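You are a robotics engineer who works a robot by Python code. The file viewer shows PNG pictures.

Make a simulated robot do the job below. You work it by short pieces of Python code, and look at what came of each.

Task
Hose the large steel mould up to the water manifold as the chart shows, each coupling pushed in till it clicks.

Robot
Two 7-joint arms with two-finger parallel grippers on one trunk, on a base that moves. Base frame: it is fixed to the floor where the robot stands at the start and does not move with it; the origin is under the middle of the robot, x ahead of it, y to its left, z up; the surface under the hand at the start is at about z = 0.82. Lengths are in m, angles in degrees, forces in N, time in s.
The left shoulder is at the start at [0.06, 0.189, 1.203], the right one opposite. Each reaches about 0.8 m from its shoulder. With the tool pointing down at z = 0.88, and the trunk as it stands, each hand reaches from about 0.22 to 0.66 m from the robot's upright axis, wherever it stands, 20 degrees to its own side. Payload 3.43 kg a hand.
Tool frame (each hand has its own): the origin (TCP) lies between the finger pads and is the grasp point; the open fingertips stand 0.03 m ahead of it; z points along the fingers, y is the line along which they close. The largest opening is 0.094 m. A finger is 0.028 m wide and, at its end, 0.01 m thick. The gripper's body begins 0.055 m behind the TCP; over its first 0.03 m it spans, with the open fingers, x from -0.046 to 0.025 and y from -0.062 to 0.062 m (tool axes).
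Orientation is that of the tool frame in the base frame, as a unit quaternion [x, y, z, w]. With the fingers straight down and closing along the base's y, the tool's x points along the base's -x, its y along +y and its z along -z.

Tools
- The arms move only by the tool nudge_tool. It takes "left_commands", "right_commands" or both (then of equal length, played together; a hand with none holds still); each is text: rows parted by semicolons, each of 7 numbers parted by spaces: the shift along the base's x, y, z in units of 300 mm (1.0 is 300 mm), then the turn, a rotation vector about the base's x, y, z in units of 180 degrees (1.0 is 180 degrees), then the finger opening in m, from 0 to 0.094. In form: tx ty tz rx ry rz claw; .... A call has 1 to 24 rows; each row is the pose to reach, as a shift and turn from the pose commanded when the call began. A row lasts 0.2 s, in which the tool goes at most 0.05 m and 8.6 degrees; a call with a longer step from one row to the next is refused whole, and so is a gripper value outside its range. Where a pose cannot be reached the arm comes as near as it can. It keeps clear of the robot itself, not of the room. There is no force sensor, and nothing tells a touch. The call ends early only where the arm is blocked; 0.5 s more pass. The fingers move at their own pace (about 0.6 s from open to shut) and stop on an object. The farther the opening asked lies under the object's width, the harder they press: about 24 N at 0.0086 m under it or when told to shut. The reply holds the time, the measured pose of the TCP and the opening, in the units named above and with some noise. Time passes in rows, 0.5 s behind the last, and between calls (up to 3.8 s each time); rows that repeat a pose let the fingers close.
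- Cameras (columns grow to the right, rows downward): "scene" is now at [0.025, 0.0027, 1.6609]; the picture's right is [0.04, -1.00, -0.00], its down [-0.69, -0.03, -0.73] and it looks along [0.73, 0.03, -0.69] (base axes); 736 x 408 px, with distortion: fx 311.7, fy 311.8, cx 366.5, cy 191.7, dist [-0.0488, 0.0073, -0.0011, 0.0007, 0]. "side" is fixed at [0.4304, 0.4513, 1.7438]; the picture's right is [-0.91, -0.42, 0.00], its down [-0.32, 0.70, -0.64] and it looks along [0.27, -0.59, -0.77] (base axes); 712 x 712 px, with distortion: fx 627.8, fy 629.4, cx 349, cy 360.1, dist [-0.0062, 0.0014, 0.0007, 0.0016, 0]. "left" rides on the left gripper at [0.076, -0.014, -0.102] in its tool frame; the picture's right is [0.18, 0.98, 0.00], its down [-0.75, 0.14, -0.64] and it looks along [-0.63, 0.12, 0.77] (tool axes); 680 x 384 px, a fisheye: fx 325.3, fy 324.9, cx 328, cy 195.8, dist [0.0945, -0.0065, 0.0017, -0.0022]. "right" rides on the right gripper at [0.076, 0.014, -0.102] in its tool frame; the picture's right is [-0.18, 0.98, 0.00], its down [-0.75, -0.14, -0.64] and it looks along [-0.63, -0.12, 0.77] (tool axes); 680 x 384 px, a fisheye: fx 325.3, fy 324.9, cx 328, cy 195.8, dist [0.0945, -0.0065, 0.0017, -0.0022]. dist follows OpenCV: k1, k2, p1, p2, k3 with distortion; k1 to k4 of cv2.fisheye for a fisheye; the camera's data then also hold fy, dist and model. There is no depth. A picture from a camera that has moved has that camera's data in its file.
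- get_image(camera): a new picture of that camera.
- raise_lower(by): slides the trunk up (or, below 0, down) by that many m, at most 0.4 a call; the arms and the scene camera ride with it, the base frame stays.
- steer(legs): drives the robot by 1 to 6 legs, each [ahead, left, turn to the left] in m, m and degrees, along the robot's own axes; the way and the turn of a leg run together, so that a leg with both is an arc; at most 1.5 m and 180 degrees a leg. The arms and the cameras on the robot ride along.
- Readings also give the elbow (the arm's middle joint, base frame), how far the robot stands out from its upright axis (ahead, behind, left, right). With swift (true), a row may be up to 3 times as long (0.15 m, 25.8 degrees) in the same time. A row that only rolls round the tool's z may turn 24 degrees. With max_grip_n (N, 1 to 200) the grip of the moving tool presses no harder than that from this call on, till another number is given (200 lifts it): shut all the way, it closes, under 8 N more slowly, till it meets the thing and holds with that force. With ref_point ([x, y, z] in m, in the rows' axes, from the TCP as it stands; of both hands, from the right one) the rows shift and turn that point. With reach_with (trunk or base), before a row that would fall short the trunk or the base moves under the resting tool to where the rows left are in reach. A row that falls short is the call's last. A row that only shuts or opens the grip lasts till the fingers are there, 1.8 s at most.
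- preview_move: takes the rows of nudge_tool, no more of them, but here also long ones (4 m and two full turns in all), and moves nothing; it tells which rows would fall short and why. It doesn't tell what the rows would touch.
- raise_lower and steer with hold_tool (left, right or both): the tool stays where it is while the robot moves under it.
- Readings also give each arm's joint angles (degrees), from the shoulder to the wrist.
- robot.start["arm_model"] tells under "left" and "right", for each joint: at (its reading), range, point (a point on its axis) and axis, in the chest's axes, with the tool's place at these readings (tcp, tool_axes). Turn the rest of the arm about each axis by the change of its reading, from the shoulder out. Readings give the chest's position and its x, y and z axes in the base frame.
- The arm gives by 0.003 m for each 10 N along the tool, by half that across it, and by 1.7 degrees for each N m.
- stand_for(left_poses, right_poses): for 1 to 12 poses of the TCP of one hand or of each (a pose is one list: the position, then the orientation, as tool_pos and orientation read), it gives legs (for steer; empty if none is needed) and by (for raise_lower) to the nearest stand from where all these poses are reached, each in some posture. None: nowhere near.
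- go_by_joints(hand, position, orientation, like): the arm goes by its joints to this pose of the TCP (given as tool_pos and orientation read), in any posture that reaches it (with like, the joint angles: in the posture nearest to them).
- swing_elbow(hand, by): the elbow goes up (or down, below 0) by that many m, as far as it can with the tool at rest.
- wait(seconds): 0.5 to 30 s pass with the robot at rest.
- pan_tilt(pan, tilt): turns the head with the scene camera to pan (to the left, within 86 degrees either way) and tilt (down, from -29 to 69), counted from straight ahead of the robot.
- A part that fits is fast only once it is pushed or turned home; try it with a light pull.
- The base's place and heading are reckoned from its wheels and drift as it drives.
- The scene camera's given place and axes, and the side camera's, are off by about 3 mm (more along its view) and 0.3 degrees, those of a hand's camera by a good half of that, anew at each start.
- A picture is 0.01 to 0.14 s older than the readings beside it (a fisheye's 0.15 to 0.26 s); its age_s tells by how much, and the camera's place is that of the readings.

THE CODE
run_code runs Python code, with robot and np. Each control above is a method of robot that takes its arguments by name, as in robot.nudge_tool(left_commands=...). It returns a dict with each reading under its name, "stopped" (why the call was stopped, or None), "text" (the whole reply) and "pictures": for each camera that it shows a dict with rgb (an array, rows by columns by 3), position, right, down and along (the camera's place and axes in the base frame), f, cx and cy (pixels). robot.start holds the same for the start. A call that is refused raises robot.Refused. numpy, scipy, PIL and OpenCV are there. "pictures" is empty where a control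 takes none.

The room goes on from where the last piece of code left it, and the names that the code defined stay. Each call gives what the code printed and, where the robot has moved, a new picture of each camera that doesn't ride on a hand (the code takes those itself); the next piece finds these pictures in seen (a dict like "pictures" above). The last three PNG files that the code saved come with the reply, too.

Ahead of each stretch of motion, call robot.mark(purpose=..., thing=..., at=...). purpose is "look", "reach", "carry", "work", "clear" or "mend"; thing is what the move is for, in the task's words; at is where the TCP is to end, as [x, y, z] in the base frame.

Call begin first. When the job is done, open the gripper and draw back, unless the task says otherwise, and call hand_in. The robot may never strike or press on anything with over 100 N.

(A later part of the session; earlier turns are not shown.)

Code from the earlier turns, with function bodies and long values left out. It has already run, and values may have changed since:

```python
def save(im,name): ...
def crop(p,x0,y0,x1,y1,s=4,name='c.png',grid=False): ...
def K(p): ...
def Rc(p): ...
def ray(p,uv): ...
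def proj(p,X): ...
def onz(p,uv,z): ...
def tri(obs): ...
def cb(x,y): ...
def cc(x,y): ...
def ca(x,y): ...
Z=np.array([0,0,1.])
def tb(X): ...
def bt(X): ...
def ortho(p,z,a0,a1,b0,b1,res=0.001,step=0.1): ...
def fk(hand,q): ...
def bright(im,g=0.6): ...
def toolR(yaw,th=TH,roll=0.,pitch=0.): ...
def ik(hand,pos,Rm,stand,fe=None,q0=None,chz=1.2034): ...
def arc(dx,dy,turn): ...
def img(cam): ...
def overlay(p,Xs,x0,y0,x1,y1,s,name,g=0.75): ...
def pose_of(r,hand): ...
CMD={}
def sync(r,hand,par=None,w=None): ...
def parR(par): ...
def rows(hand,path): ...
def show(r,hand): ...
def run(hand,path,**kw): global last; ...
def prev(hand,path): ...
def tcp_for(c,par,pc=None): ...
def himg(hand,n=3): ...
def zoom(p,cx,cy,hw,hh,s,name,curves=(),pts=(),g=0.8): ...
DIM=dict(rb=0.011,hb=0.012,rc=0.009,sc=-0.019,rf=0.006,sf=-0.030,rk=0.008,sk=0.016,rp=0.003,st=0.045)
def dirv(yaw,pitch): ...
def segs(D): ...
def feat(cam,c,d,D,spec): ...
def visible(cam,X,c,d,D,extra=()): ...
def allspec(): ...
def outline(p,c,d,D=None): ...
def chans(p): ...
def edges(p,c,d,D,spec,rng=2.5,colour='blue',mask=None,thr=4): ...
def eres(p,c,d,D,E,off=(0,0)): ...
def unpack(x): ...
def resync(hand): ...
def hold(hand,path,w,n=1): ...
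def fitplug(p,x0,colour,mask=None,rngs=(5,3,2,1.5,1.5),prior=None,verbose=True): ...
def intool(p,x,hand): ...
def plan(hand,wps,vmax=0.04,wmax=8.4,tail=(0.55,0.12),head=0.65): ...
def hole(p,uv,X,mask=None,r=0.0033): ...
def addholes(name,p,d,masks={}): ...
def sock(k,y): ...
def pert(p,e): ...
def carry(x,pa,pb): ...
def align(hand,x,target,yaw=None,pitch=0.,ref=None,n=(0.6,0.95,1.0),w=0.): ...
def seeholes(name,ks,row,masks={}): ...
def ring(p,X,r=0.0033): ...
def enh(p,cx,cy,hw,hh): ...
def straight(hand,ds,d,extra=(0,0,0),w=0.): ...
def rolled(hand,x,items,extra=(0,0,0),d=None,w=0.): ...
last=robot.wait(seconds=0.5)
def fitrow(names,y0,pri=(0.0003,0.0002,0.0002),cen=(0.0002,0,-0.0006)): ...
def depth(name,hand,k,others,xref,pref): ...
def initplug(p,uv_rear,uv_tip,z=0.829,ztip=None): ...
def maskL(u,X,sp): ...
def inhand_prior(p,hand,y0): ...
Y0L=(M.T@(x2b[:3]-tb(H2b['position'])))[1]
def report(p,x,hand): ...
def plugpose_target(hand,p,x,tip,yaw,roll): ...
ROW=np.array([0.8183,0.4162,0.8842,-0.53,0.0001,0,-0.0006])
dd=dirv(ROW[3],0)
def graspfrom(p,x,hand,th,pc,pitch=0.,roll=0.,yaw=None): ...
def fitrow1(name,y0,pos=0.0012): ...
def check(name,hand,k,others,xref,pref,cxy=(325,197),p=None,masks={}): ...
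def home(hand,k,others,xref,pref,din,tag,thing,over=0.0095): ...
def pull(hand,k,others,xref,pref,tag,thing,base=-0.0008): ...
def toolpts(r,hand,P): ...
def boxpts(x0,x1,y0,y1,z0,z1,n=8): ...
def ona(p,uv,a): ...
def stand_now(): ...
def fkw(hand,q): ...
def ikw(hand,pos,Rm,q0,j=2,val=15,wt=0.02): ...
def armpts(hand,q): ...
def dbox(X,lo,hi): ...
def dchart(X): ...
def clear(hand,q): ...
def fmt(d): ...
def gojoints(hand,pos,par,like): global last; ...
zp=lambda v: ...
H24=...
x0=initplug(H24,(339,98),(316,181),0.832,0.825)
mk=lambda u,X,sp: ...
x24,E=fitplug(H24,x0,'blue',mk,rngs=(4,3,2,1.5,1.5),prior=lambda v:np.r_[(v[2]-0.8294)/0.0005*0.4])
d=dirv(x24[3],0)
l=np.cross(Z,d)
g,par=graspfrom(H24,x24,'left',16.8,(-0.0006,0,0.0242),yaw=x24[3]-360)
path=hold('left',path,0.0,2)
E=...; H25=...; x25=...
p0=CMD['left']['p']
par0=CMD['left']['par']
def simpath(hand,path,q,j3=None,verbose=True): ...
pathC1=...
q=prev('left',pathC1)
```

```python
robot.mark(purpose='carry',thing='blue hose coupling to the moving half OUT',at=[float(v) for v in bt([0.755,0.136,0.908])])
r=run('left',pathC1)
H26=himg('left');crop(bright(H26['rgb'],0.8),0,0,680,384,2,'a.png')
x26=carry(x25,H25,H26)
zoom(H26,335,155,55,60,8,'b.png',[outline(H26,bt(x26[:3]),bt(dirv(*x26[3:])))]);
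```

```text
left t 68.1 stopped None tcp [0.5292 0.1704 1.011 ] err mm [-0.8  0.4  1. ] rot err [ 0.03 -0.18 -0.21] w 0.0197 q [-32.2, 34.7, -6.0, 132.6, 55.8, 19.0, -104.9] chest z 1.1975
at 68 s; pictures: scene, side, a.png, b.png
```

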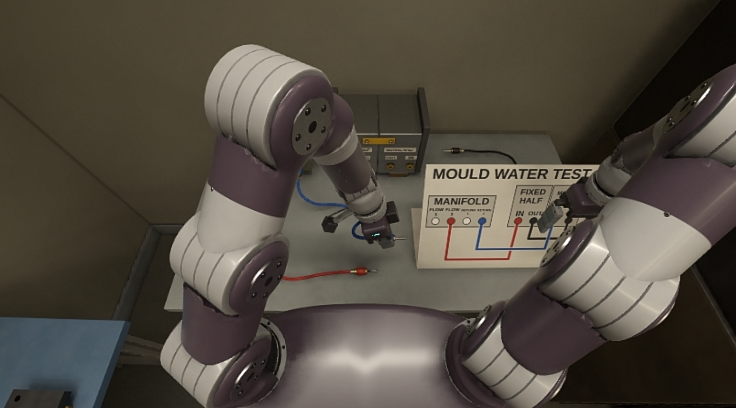

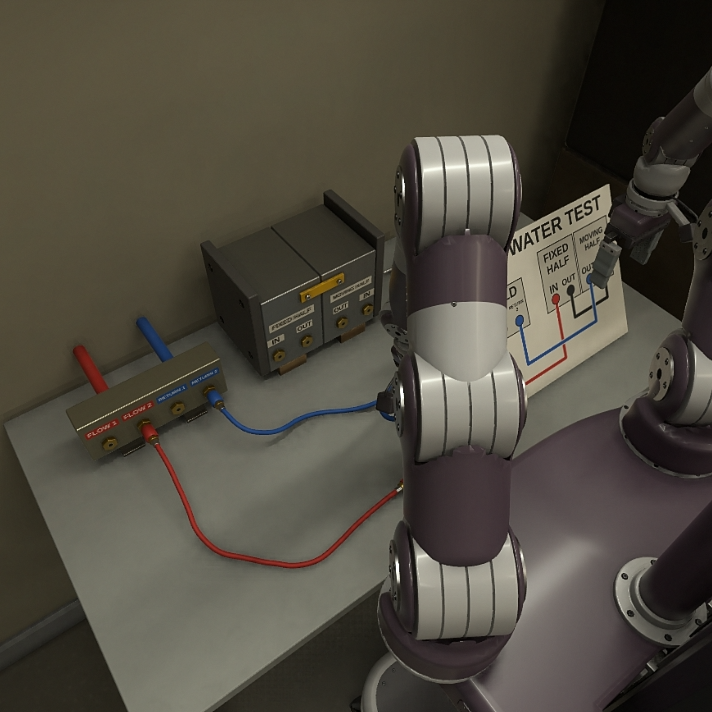

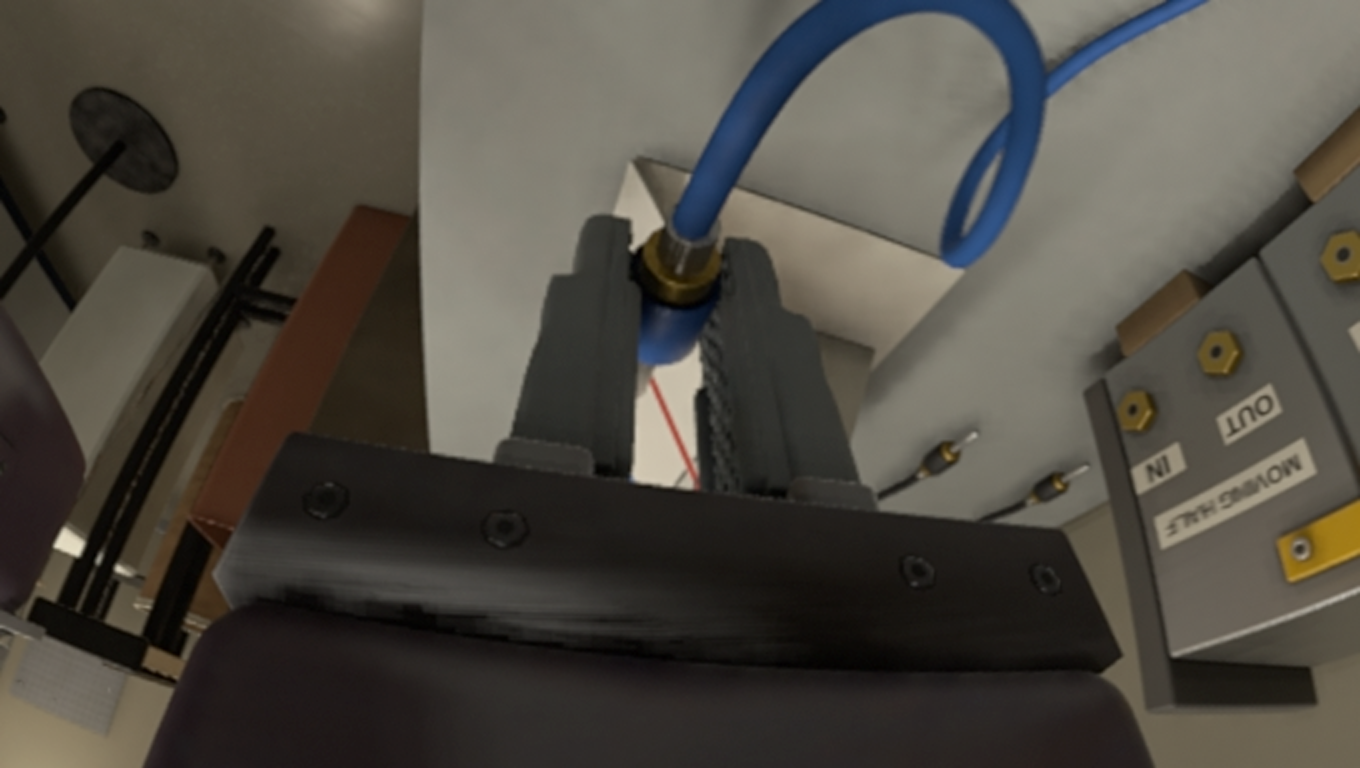

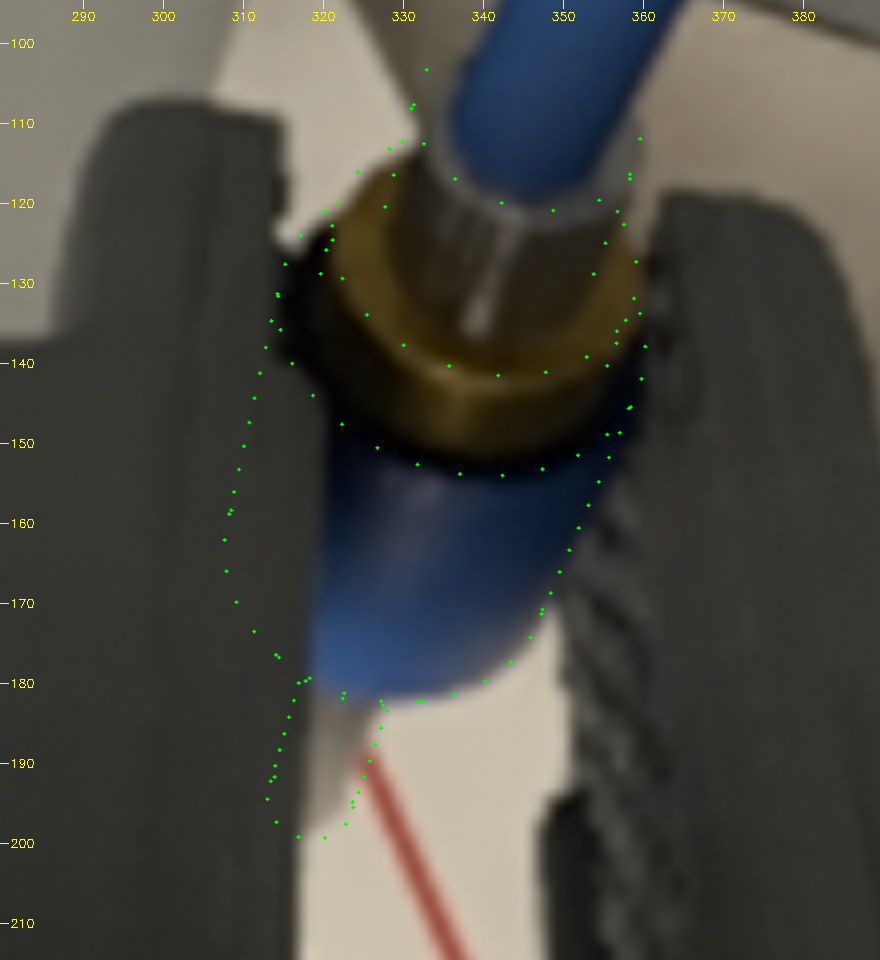

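```python
resync('left');p0=CMD['left']['p'];par0=CMD['left']['par']
pre,par=plugpose_target('left',H25,x25,sock('MO',ROW)+[-0.011,-0.002,-0.0005],ROW[3],12);print(pre,par)
pathC2=plan('left',[((0.62,0.205,1.0),(-58,18,6,0),0),((0.71,0.19,0.955),(-25,20,11,0),0),(pre,par,0)],vmax=0.035)
ext=[(pathC2[-1][0]+dd*s,pathC2[-1][1],0,par) for s in (0.015,0.03,0.04)]
qs=simpath('left',pathC2+ext,np.array(last['left_joint angles']),-6)
q=prev('left',pathC2+ext+[(pathC2[-1][0]+dd*0.052,pathC2[-1][1],0,par)])
```

```text
[0.7505 0.1379 0.9058] [-0.4775 22.5642 12.      0.0112]
[0.549 0.181 1.01 ] [-80.  17.   4.   0.] [ -29.   36.   -6.  131.   54.   20. -101.] 0.0 chart 0.092 mould 0.205
[0.577 0.195 1.007] [-71.  17.   5.   0.] [-25.  37.  -6. 128.  54.  20. -96.] 0.0 chart 0.100 mould 0.177
[0.604 0.203 1.003] [-63.  18.   6.   0.] [-22.  39.  -6. 124.  54.  19. -90.] 0.0 chart 0.095 mould 0.152
[0.63  0.205 0.998] [-55.  18.   6.   0.] [-21.  42.  -6. 121.  53.  19. -82.] 0.0 chart 0.090 mould 0.129
[0.654 0.203 0.989] [-47.  19.   8.   0.] [-20.  45.  -6. 116.  54.  18. -75.] 0.0 chart 0.088 mould 0.108
[0.678 0.199 0.977] [-38.  19.   9.   0.] [-19.  48.  -6. 112.  56.  17. -69.] 0.0 chart 0.078 mould 0.091
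[0.698 0.194 0.964] [-30.  20.  10.   0.] [-20.  52.  -6. 108.  59.  15. -64.] 0.0 chart 0.076 mould 0.078
[0.716 0.187 0.95 ] [-22.  20.  11.   0.] [-21.  55.  -6. 104.  62.  12. -58.] 0.0 chart 0.080 mould 0.068
[0.731 0.173 0.935] [-14.  21.  12.   0.] [-23.  59.  -6. 100.  61.   8. -48.] 0.0 chart 0.070 mould 0.058
[0.743 0.153 0.918] [-6. 22. 12.  0.] [-26.  63.  -6.  95.  40.   4. -16.] 0.0 chart 0.052 mould 0.048
[0.749 0.141 0.908] [-1. 22. 12.  0.] [-28.  66.  -6.  91.  -4.   4.  34.] 0.0 chart 0.045 mould 0.044
[0.751 0.138 0.906] [-0. 23. 12.  0.] [-28.  66.  -6.  91. -14.   4.  45.] 0.0 chart 0.041 mould 0.043
[0.766 0.138 0.906] [-0. 23. 12.  0.] [-28.  68.  -6.  86.  -5.   6.  35.] 0.0 chart 0.044 mould 0.028
[0.781 0.138 0.906] [-0. 23. 12.  0.] [-27.  69.  -6.  82.  -1.   9.  31.] 0.0 chart 0.047 mould 0.013
[0.791 0.137 0.906] [-0. 23. 12.  0.] [-26.  71.  -6.  79.   0.  11.  29.] 0.0 chart 0.050 mould 0.003
worst chart 0.041 mould 0.003 manif 0.157 low 0.047 wall 0.205
16 every row is in reach
at 69 s; pictures: scene, side
```

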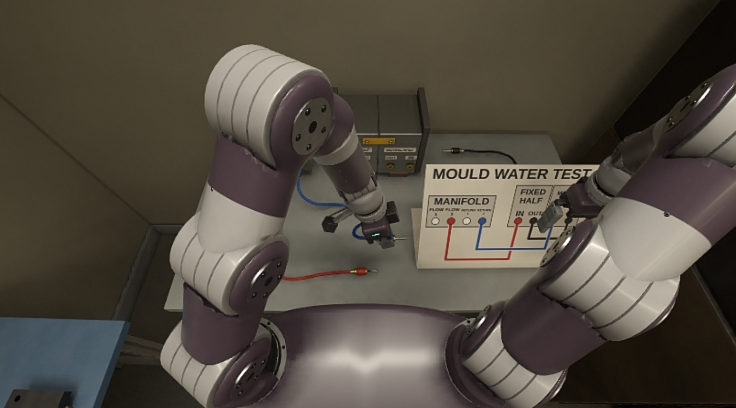

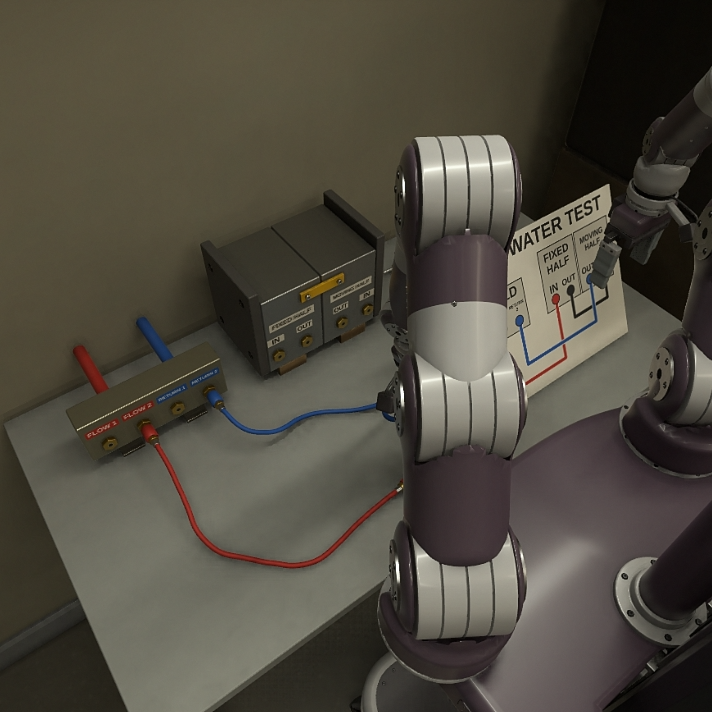

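```python
pre,par=plugpose_target('left',H25,x25,sock('MO',ROW)+[-0.011,-0.002,-0.0005],ROW[3],21);print(pre,par)
pathC2=plan('left',[((0.62,0.205,1.0),(-58,18,7,0),0),((0.71,0.19,0.955),(-25,20,15,0),0),(pre,par,0)],vmax=0.035)
ext=[(pathC2[-1][0]+dd*s,pathC2[-1][1],0,par) for s in (0.015,0.03,0.04)]
qs=simpath('left',pathC2+ext,np.array(last['left_joint angles']),-6,False);print(np.round(qs[-4:]))
q=prev('left',pathC2+ext+[(pathC2[-1][0]+dd*0.052,pathC2[-1][1],0,par)])
if 'every row' in q['text']:
    robot.mark(purpose='carry',thing='blue hose coupling to the moving half OUT',at=[float(v) for v in bt(pre)])
    r=run('left',pathC2)
    H27,x27,y27=check('H27','left','MO',['MI','FO','FI'],x25,H25,(325,200))
```

```text
[0.7506 0.1414 0.905 ] [-0.4799 22.5642 21.      0.0192]
worst chart 0.053 mould 0.003 manif 0.151 low 0.043 wall 0.205
[[-25.  66.  -6.  94. 117.   9. -86.]
 [-24.  68.  -6.  90.  98.   8. -68.]
 [-23.  69.  -6.  86.  79.   9. -48.]
 [-23.  70.  -6.  83.  67.  10. -37.]]
17 every row is in reach
left t 72.1 stopped None tcp [0.7486 0.1386 0.9033] err mm [-2.  -2.7 -1.7] rot err [ 0.21  0.23 -0.1 ] w 0.0197 q [-25.2, 61.3, 3.6, 89.7, 116.2, 8.6, -84.8] chest z 1.1975
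MI [231.195  164.0176] 3.2 pred [230.4114 164.9641]
FO [425.8255 273.527 ] 3.43 pred [433.4493 266.391 ]
FI [517.6694 310.2195] 5.02 pred [511.0729 304.0037]
row [ 0.8324  0.4156  0.8853 -2.806 ] sd [0.0005 0.0002 0.0002 0.1035] rms 9.55
plug [ 0.7603  0.135   0.8806 -0.5387 -0.2698] tip-sock mm [-14.29  -1.22  -4.26]
at 72 s; pictures: scene, side, a.png, b.png
```

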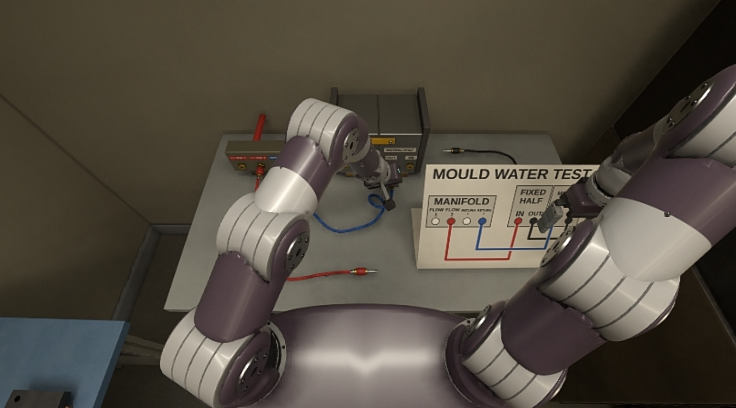

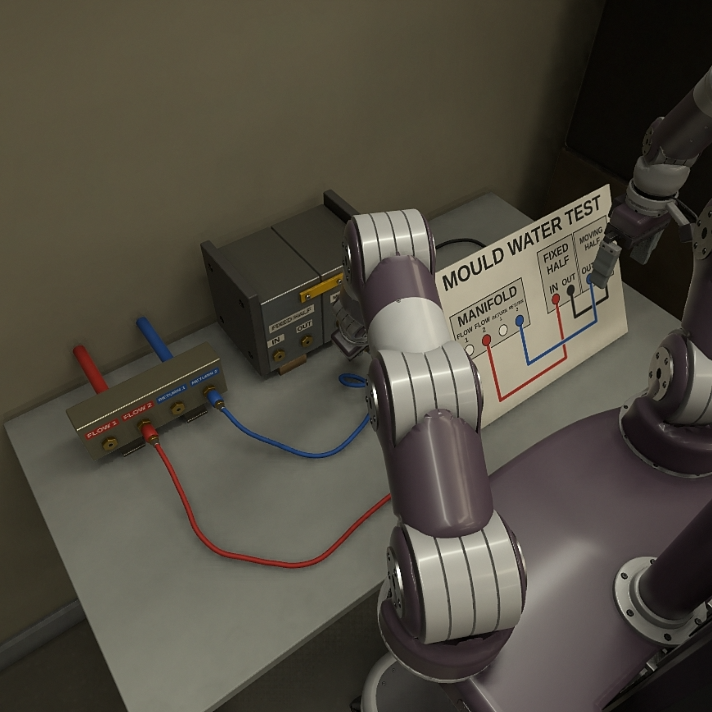

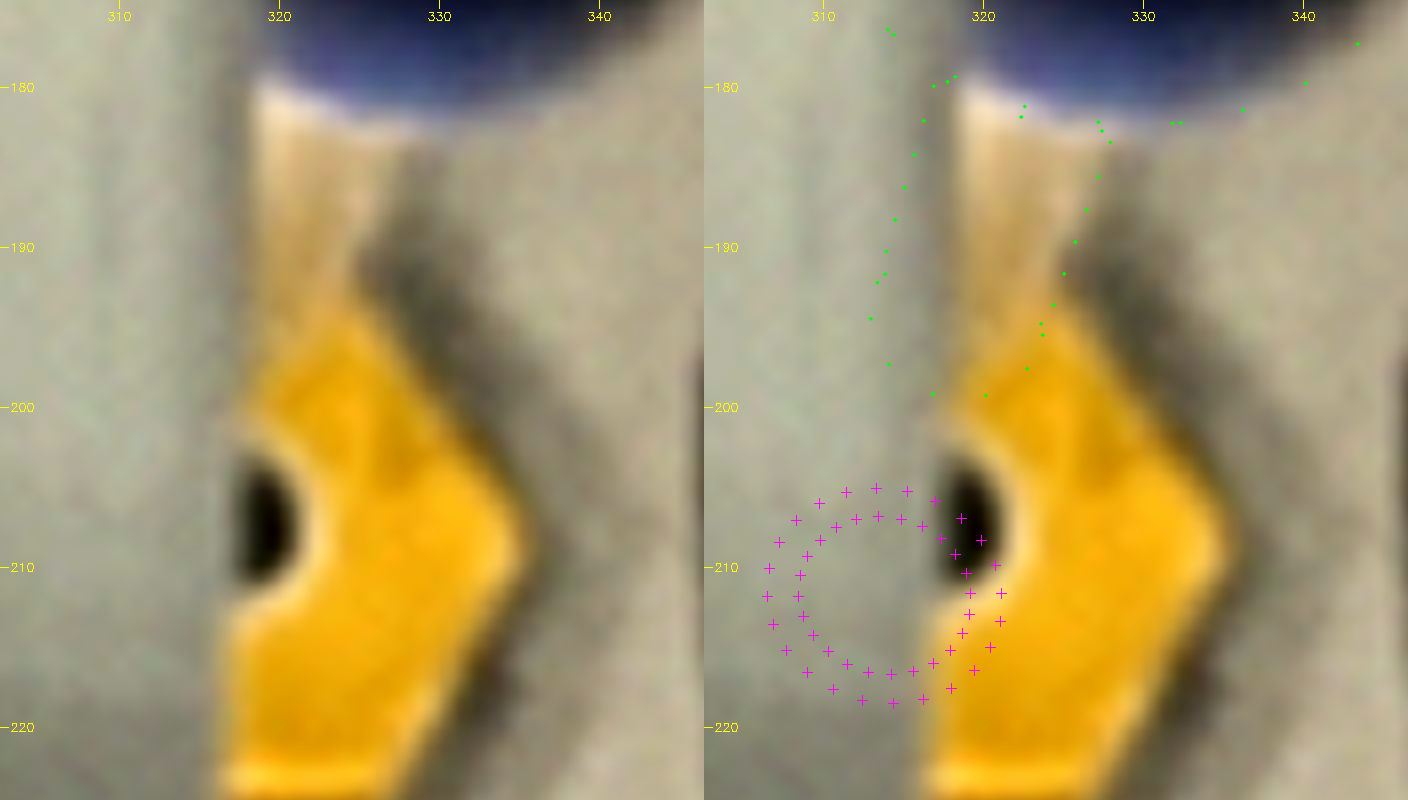

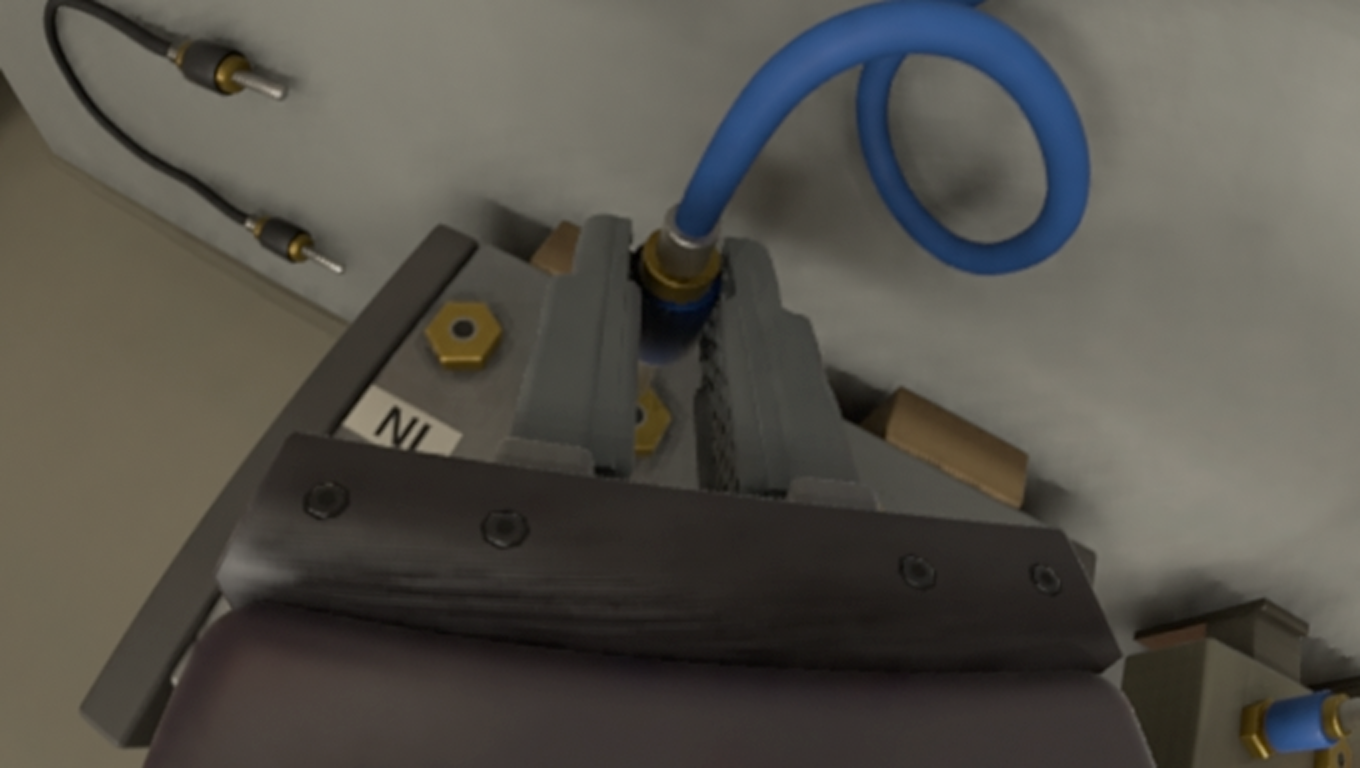

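```python
H27,x27,y27=check('H27','left','MO',['MI'],x25,H25,(325,200),p=H27)
Cx=himg('scene');Sx=himg('side')
cur=np.array([(346,112),(365,70),(395,35),(440,14),(480,15),(515,40),(535,80),(525,115),(497,129),(465,112),(441,75),(437,45),(450,22),(485,2)],float)
im=bright(Sx['rgb'],0.7).copy();a=zoom(Sx,350,400,45,45,8,None,g=0.7);b=zoom(Cx,365,205,45,45,8,None,g=0.7)
save(np.hstack([a,b]),'b.png')
for uv in cur:
    print(uv,[np.round(tb(onz(H27,uv,z))[:2],3) for z in (0.824,0.85,0.88)])
```

```text
MI [231.195  164.0176] 3.2 pred [230.4114 164.9641]
row [ 0.8181  0.4164  0.8836 -0.5515] sd [0.001  0.0005 0.0006 0.1395] rms 0.18
plug [ 0.7603  0.135   0.8806 -0.5387 -0.2698] tip-sock mm [-10.57  -1.73  -2.52]
[346. 112.] [array([0.793, 0.125]), array([0.766, 0.13 ]), array([0.734, 0.136])]
[365.  70.] [array([0.756, 0.129]), array([0.735, 0.133]), array([0.711, 0.137])]
[395.  35.] [array([0.728, 0.137]), array([0.712, 0.14 ]), array([0.694, 0.143])]
[440.  14.] [array([0.708, 0.152]), array([0.696, 0.152]), array([0.682, 0.152])]
[480.  15.] [array([0.7  , 0.168]), array([0.69 , 0.165]), array([0.677, 0.162])]
[515.  40.] [array([0.703, 0.187]), array([0.692, 0.181]), array([0.679, 0.173])]
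[535.  80.] [array([0.715, 0.206]), array([0.702, 0.196]), array([0.686, 0.185])]
[525. 115.] [array([0.735, 0.214]), array([0.718, 0.203]), array([0.699, 0.19 ])]
[497. 129.] [array([0.752, 0.208]), array([0.732, 0.198]), array([0.709, 0.186])]
[465. 112.] [array([0.752, 0.187]), array([0.732, 0.181]), array([0.709, 0.174])]
[441.  75.] [array([0.738, 0.166]), array([0.72 , 0.164]), array([0.7  , 0.161])]
[437.  45.] [array([0.723, 0.157]), array([0.708, 0.156]), array([0.691, 0.155])]
[450.  22.] [array([0.71 , 0.158]), array([0.697, 0.157]), array([0.683, 0.156])]
[485.   2.] [array([0.694, 0.167]), array([0.684, 0.164]), array([0.673, 0.161])]
at 76 s; pictures: a.png, b.png
```

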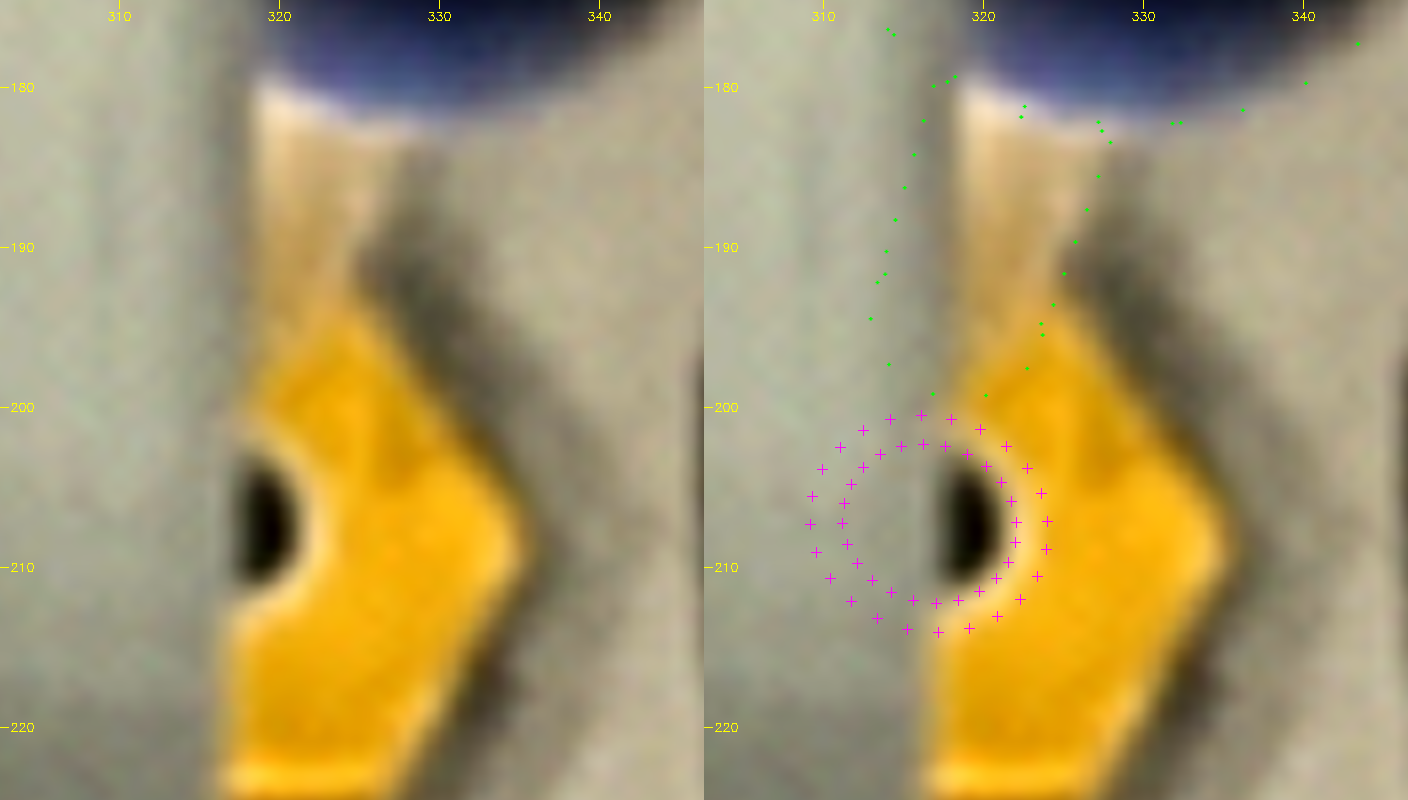

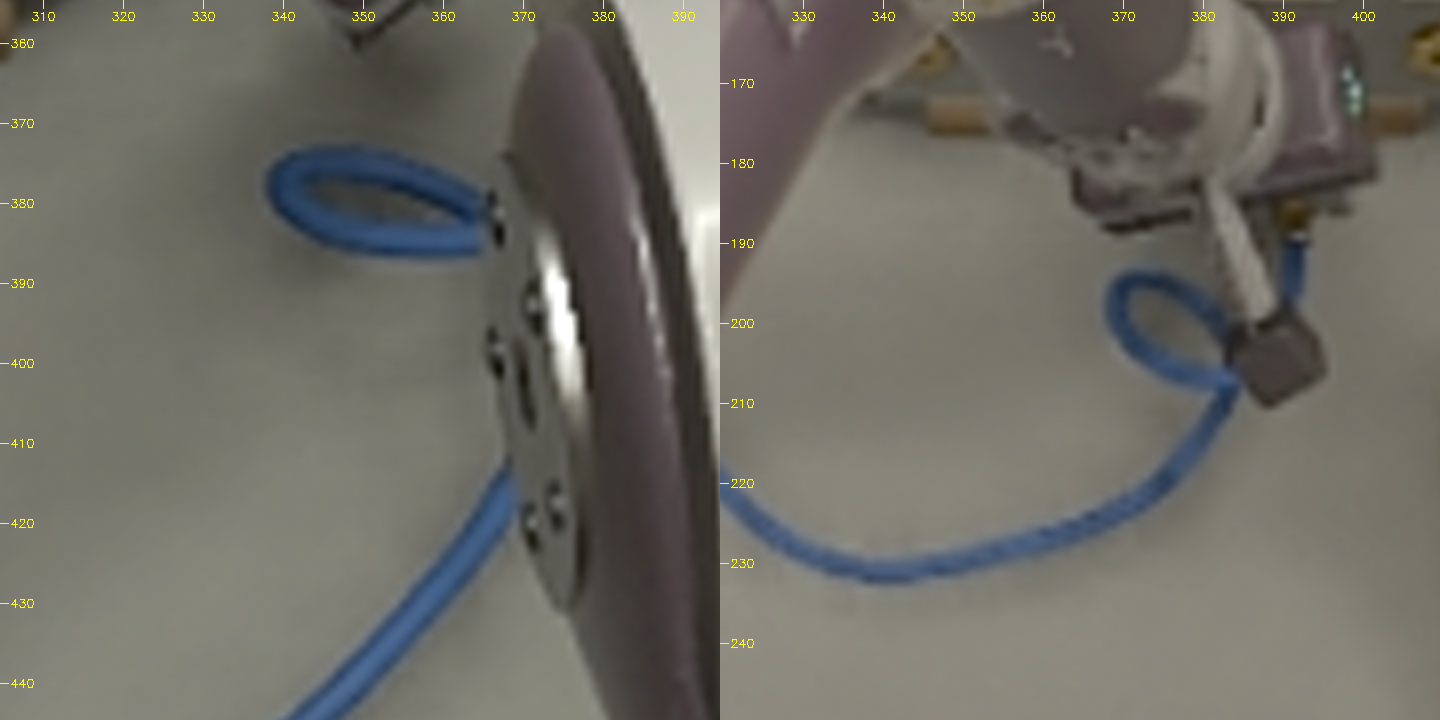

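```python
H28,x28,y28=check('H28','left','MO',['MI'],x25,H25,(325,200))
dv=x28[:3]+DIM['st']*dirv(*x28[3:])-sock('MO',y28)
def enter(hand,dv,thing,bias=(0.0,0.0001),depth=0.008):
    gap=-dv[0];ex=np.array([0,-dv[1]+bias[0],-dv[2]+bias[1]])
    ds=[gap*0.3,gap*0.65,gap-0.0005,gap+0.002,gap+0.005,gap+depth]
    path=straight(hand,ds,dd,ex);print('extra',ex)
    robot.mark(purpose='work',thing=thing,at=[float(v) for v in bt(path[-1][0]+dd*0.021)])
    return run(hand,path)
if abs(dv[1])<0.004 and abs(dv[2])<0.004:
    enter('left',dv,'blue hose coupling into the moving half OUT')
    H29,x29,y29=check('H29','left','MO',['MI'],x25,H25,(325,190))
```

```text
MI [231.6715 163.8353] 3.21 pred [231.0677 164.6618]
row [ 0.8181  0.4163  0.8837 -0.5491] sd [0.001  0.0005 0.0006 0.1395] rms 0.15
plug [ 0.7603  0.1348  0.881  -0.5952 -0.2339] tip-sock mm [-10.58  -1.87  -2.22]
extra [0.     0.0019 0.0023]
left t 77.2 stopped None tcp [0.7686 0.1412 0.9056] err mm [-0.6 -1.9 -1.7] rot err [-0.01  0.35 -0.4 ] w 0.0195 q [-23.7, 67.7, -6.8, 90.6, 93.8, 8.8, -63.8] chest z 1.1981
MI [228.7903 142.9851] 3.26 pred [230.184  142.2202]
row [ 0.8185  0.4157  0.8849 -0.5154] sd [0.001  0.0006 0.0006 0.1374] rms 0.24
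plug [ 0.7789  0.1362  0.8847 -0.8921 -0.3179] tip-sock mm [ 7.49 -0.1   0.12]
at 77 s; pictures: scene, side, a.png, b.png
```

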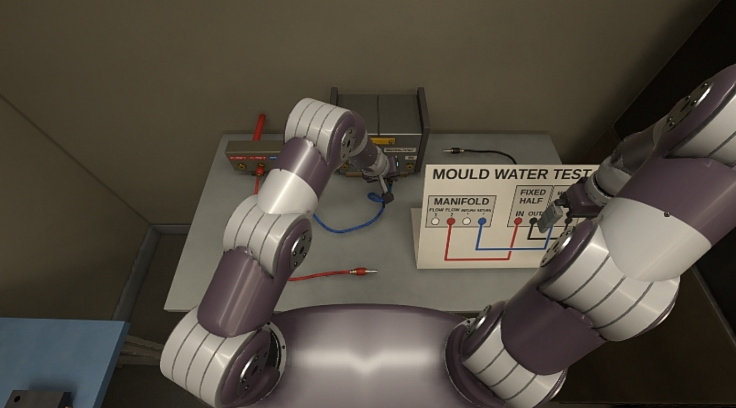

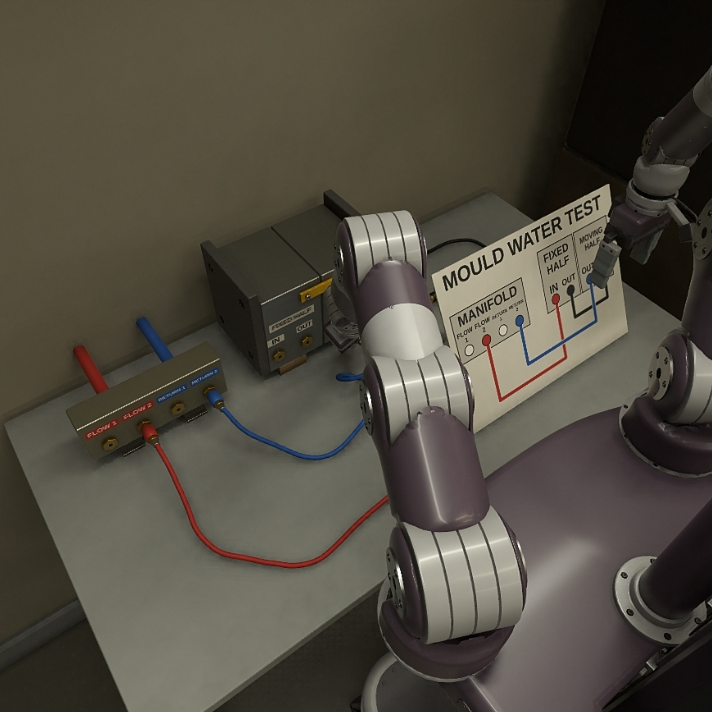

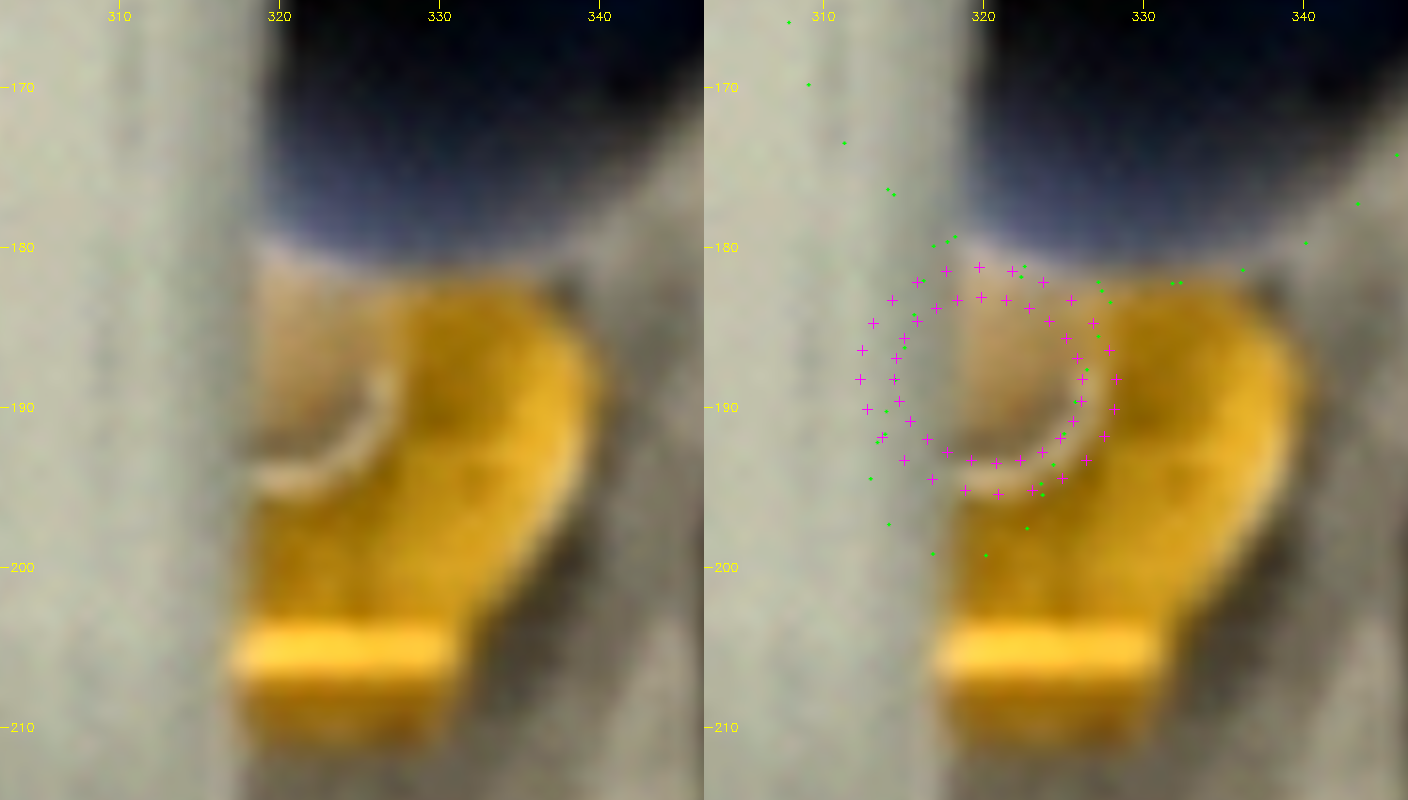

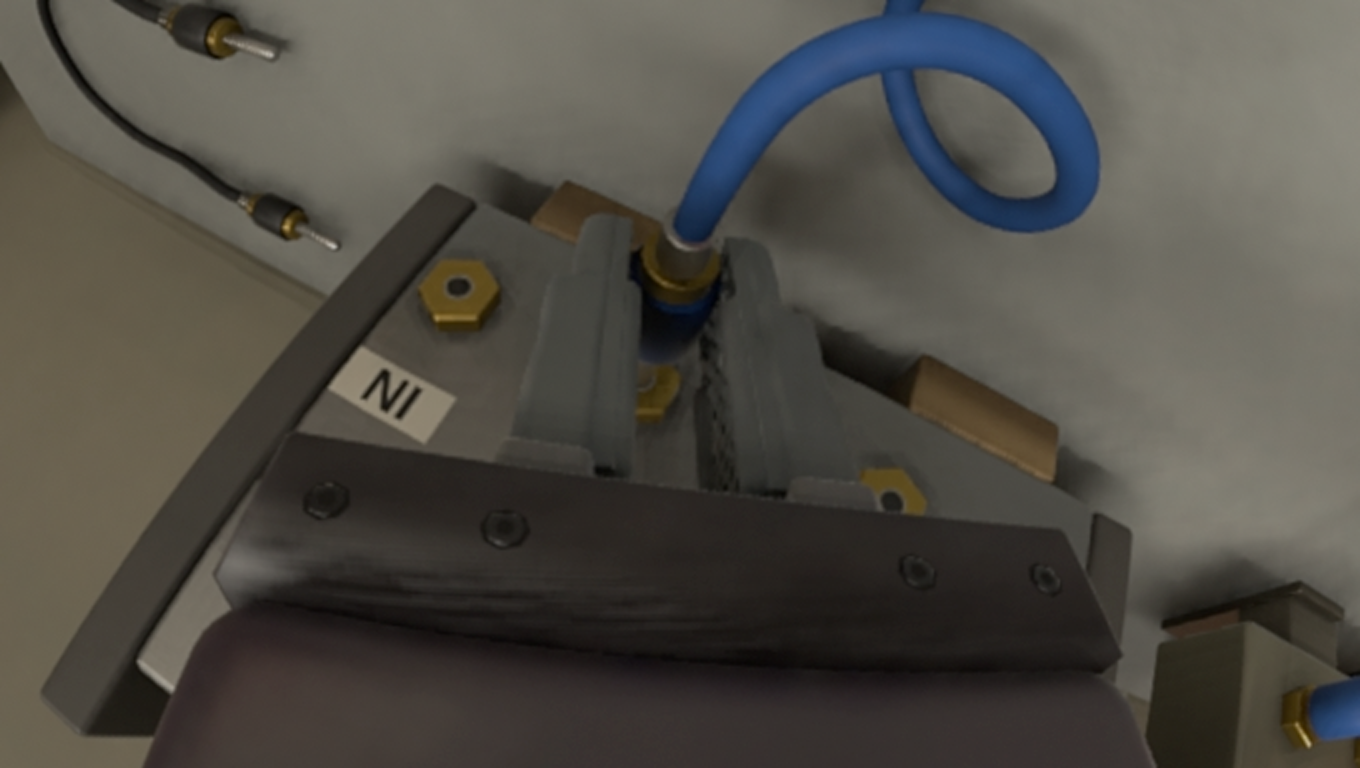

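```python
H30,x30,y30=home('left','MO',['MI','FO'],x25,H25,0.0075,'H30','blue hose coupling into the moving half OUT')
dv=x30[:3]+DIM['st']*dirv(*x30[3:])-sock('MO',y30)
if dv[0]>0.028:
    H31,x31,y31=pull('left','MO',['MI','FO'],x25,H25,'H31','the blue coupling in the moving half OUT')
```

```text
8 every row is in reach
left t 78.8 stopped None tcp [0.7911 0.1403 0.9042] err mm [-9.1 -2.4 -3.6] rot err [ 0.04  1.25 -0.87] w 0.0194 q [-22.3, 73.6, -11.9, 84.4, 59.9, 11.6, -30.6] chest z 1.1984
MI [224.3893 119.1664] 3.29 pred [223.5694 118.5727]
FO [468.6037 239.5963] 3.45 pred [469.8183 238.7348]
row [ 0.8204  0.4163  0.8839 -0.7509] sd [0.0005 0.0002 0.0002 0.0823] rms 0.88
plug [ 0.8023  0.1366  0.8827 -1.332  -1.0785] tip-sock mm [30.02 -0.68 -1.43]
lag 0.008239600810463786
left t 79.8 stopped None tcp [0.7909 0.1401 0.904 ] err mm [ 4.  -2.8 -3.8] rot err [ 0.02  0.16 -0.24] w 0.0194 q [-22.8, 72.0, -10.8, 86.4, 71.3, 9.6, -41.5] chest z 1.1973
MI [224.302  117.1006] 3.3 pred [222.4001 118.2576]
FO [469.0768 239.1594] 3.46 pred [468.7135 240.4271]
row [ 0.8193  0.4165  0.883  -0.6642] sd [0.0005 0.0002 0.0002 0.0829] rms 0.56
plug [ 0.8026  0.1366  0.8817 -0.7141 -0.2097] tip-sock mm [31.07 -0.41 -0.84]
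at 80 s; pictures: scene, side, a.png, b.png
```

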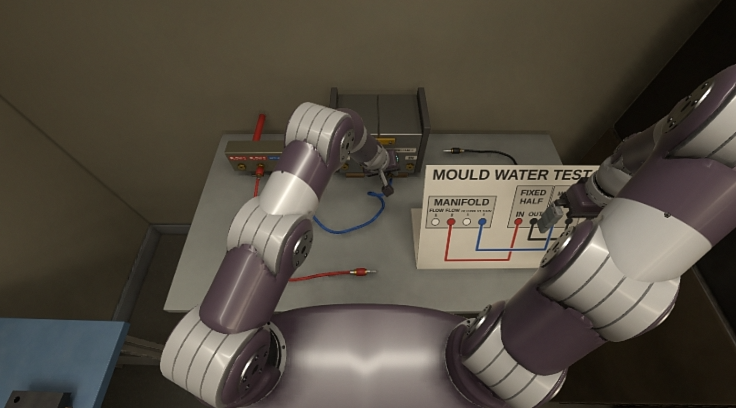

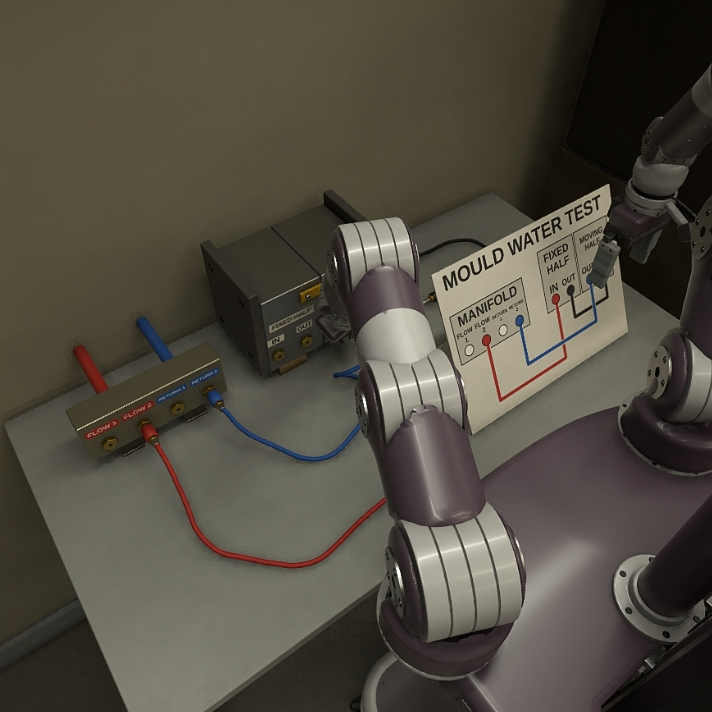

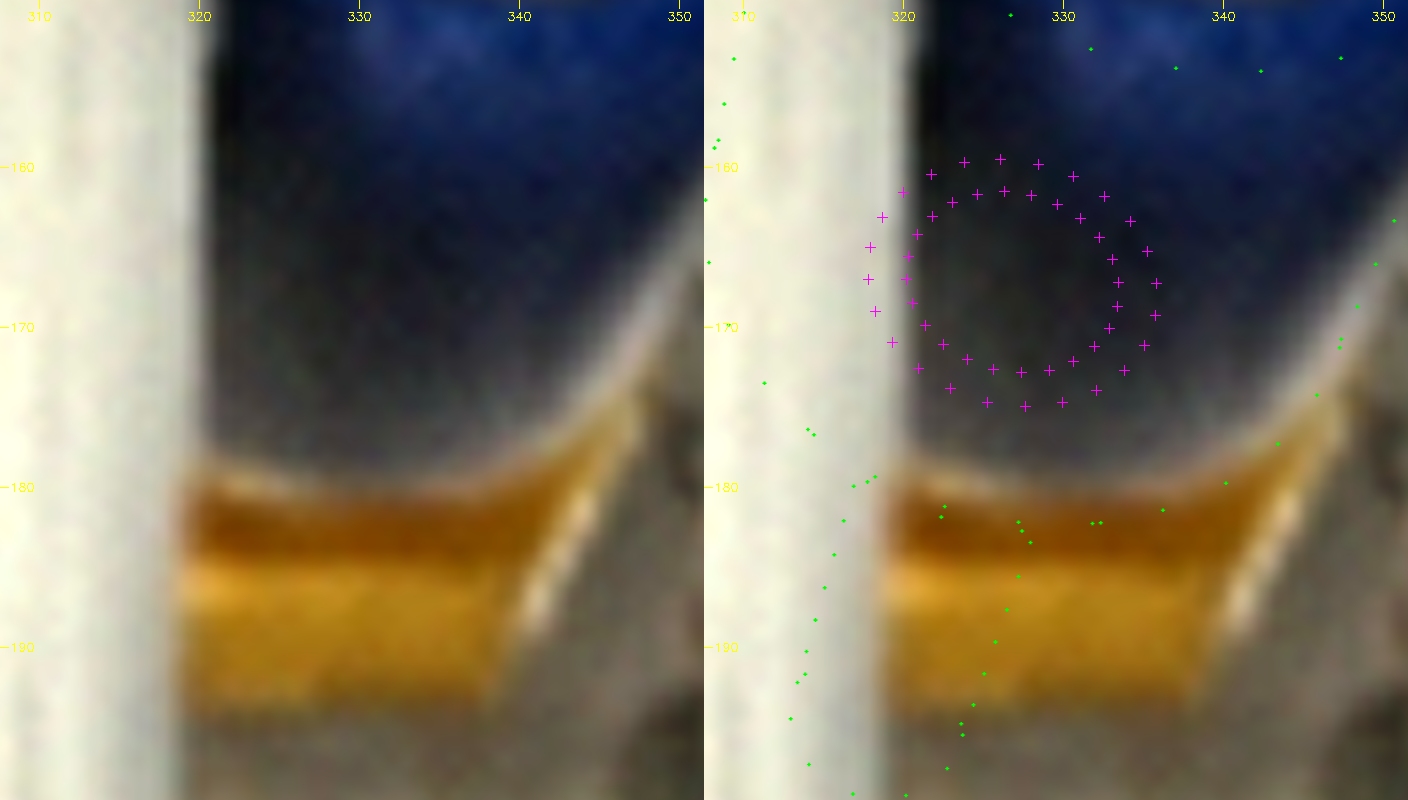

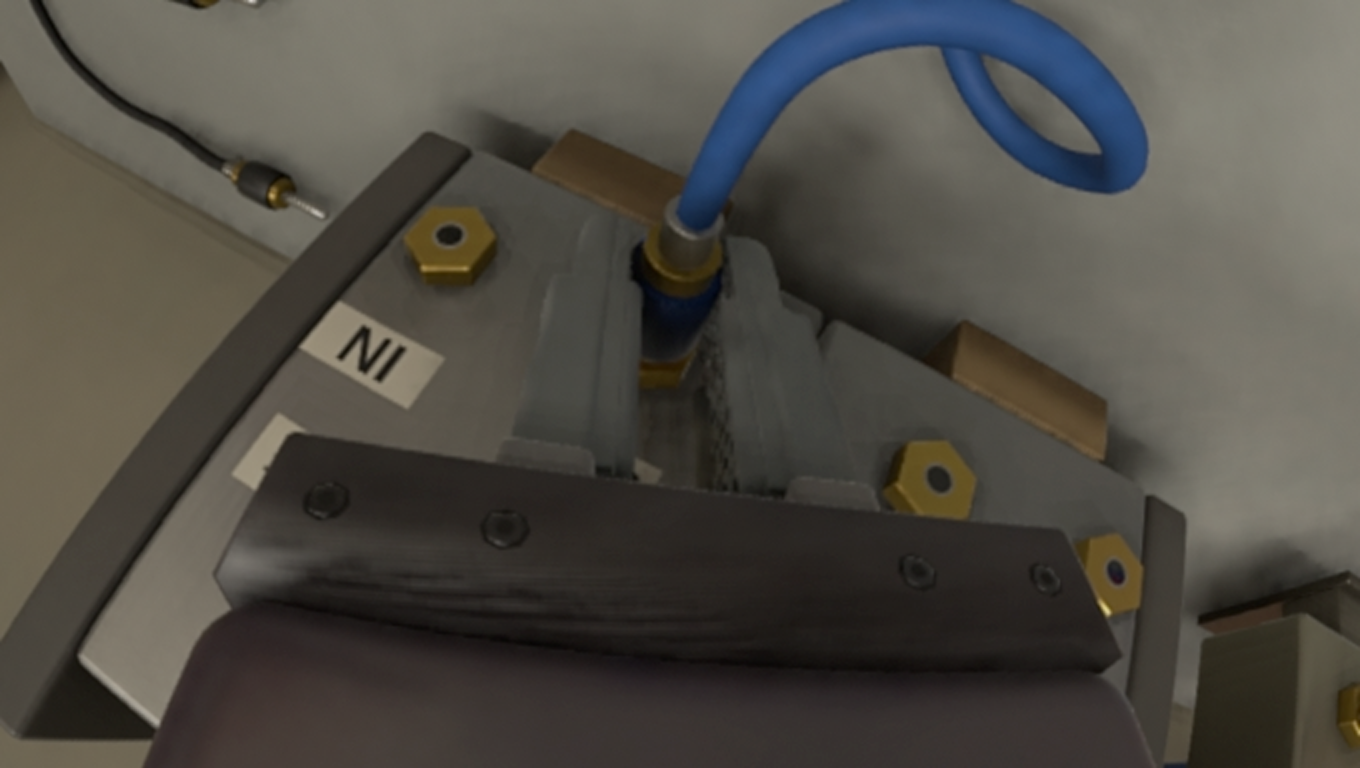

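```python
Cx=himg('scene')
xr=initplug(Cx,(351.5,271.5),(377.5,270.3),0.828,0.828);print(xr)
save(ortho(Cx,0.829,0.42,0.62,0.1,0.35,res=0.0003,step=0.02),'b.png')
resync('left');c=CMD['left'];p0=c['p'].copy();par0=c['par'].copy();zt=c['M'][:,2]
par=(xr[3],21,0,0)
gR=tcp_for((xr[0],xr[1],0.8295),par,np.array([0,0,0.025]));hov=gR+[0,0,0.012]-0.03*parR(par)[:,2];print(gR,hov)
pathA=[(p0,c['M'],0.034,par0)]
pathB=plan('left',[(p0-0.04*zt,par0,0.034),((0.66,0.215,0.975),(-35,21,12,0),0.038),(hov,par,0.04)])
qs=simpath('left',pathA+pathB,np.array(last['left_joint angles']),0,False);print(np.round(qs[-1]))
q=prev('left',pathA+pathB+[(gR,parR(par),0.04,par)])
```

```text
[  0.5095   0.2223   0.8286 -87.872   -0.8206]
[0.5091 0.2313 0.8528] [0.5087 0.242  0.8928]
worst chart 0.065 mould 0.003 manif 0.152 low 0.040 wall 0.205
[ -20.   14.   64.  100.  105.   20. -172.]
16 every row is in reach
at 80 s; pictures: scene, side, b.png
```

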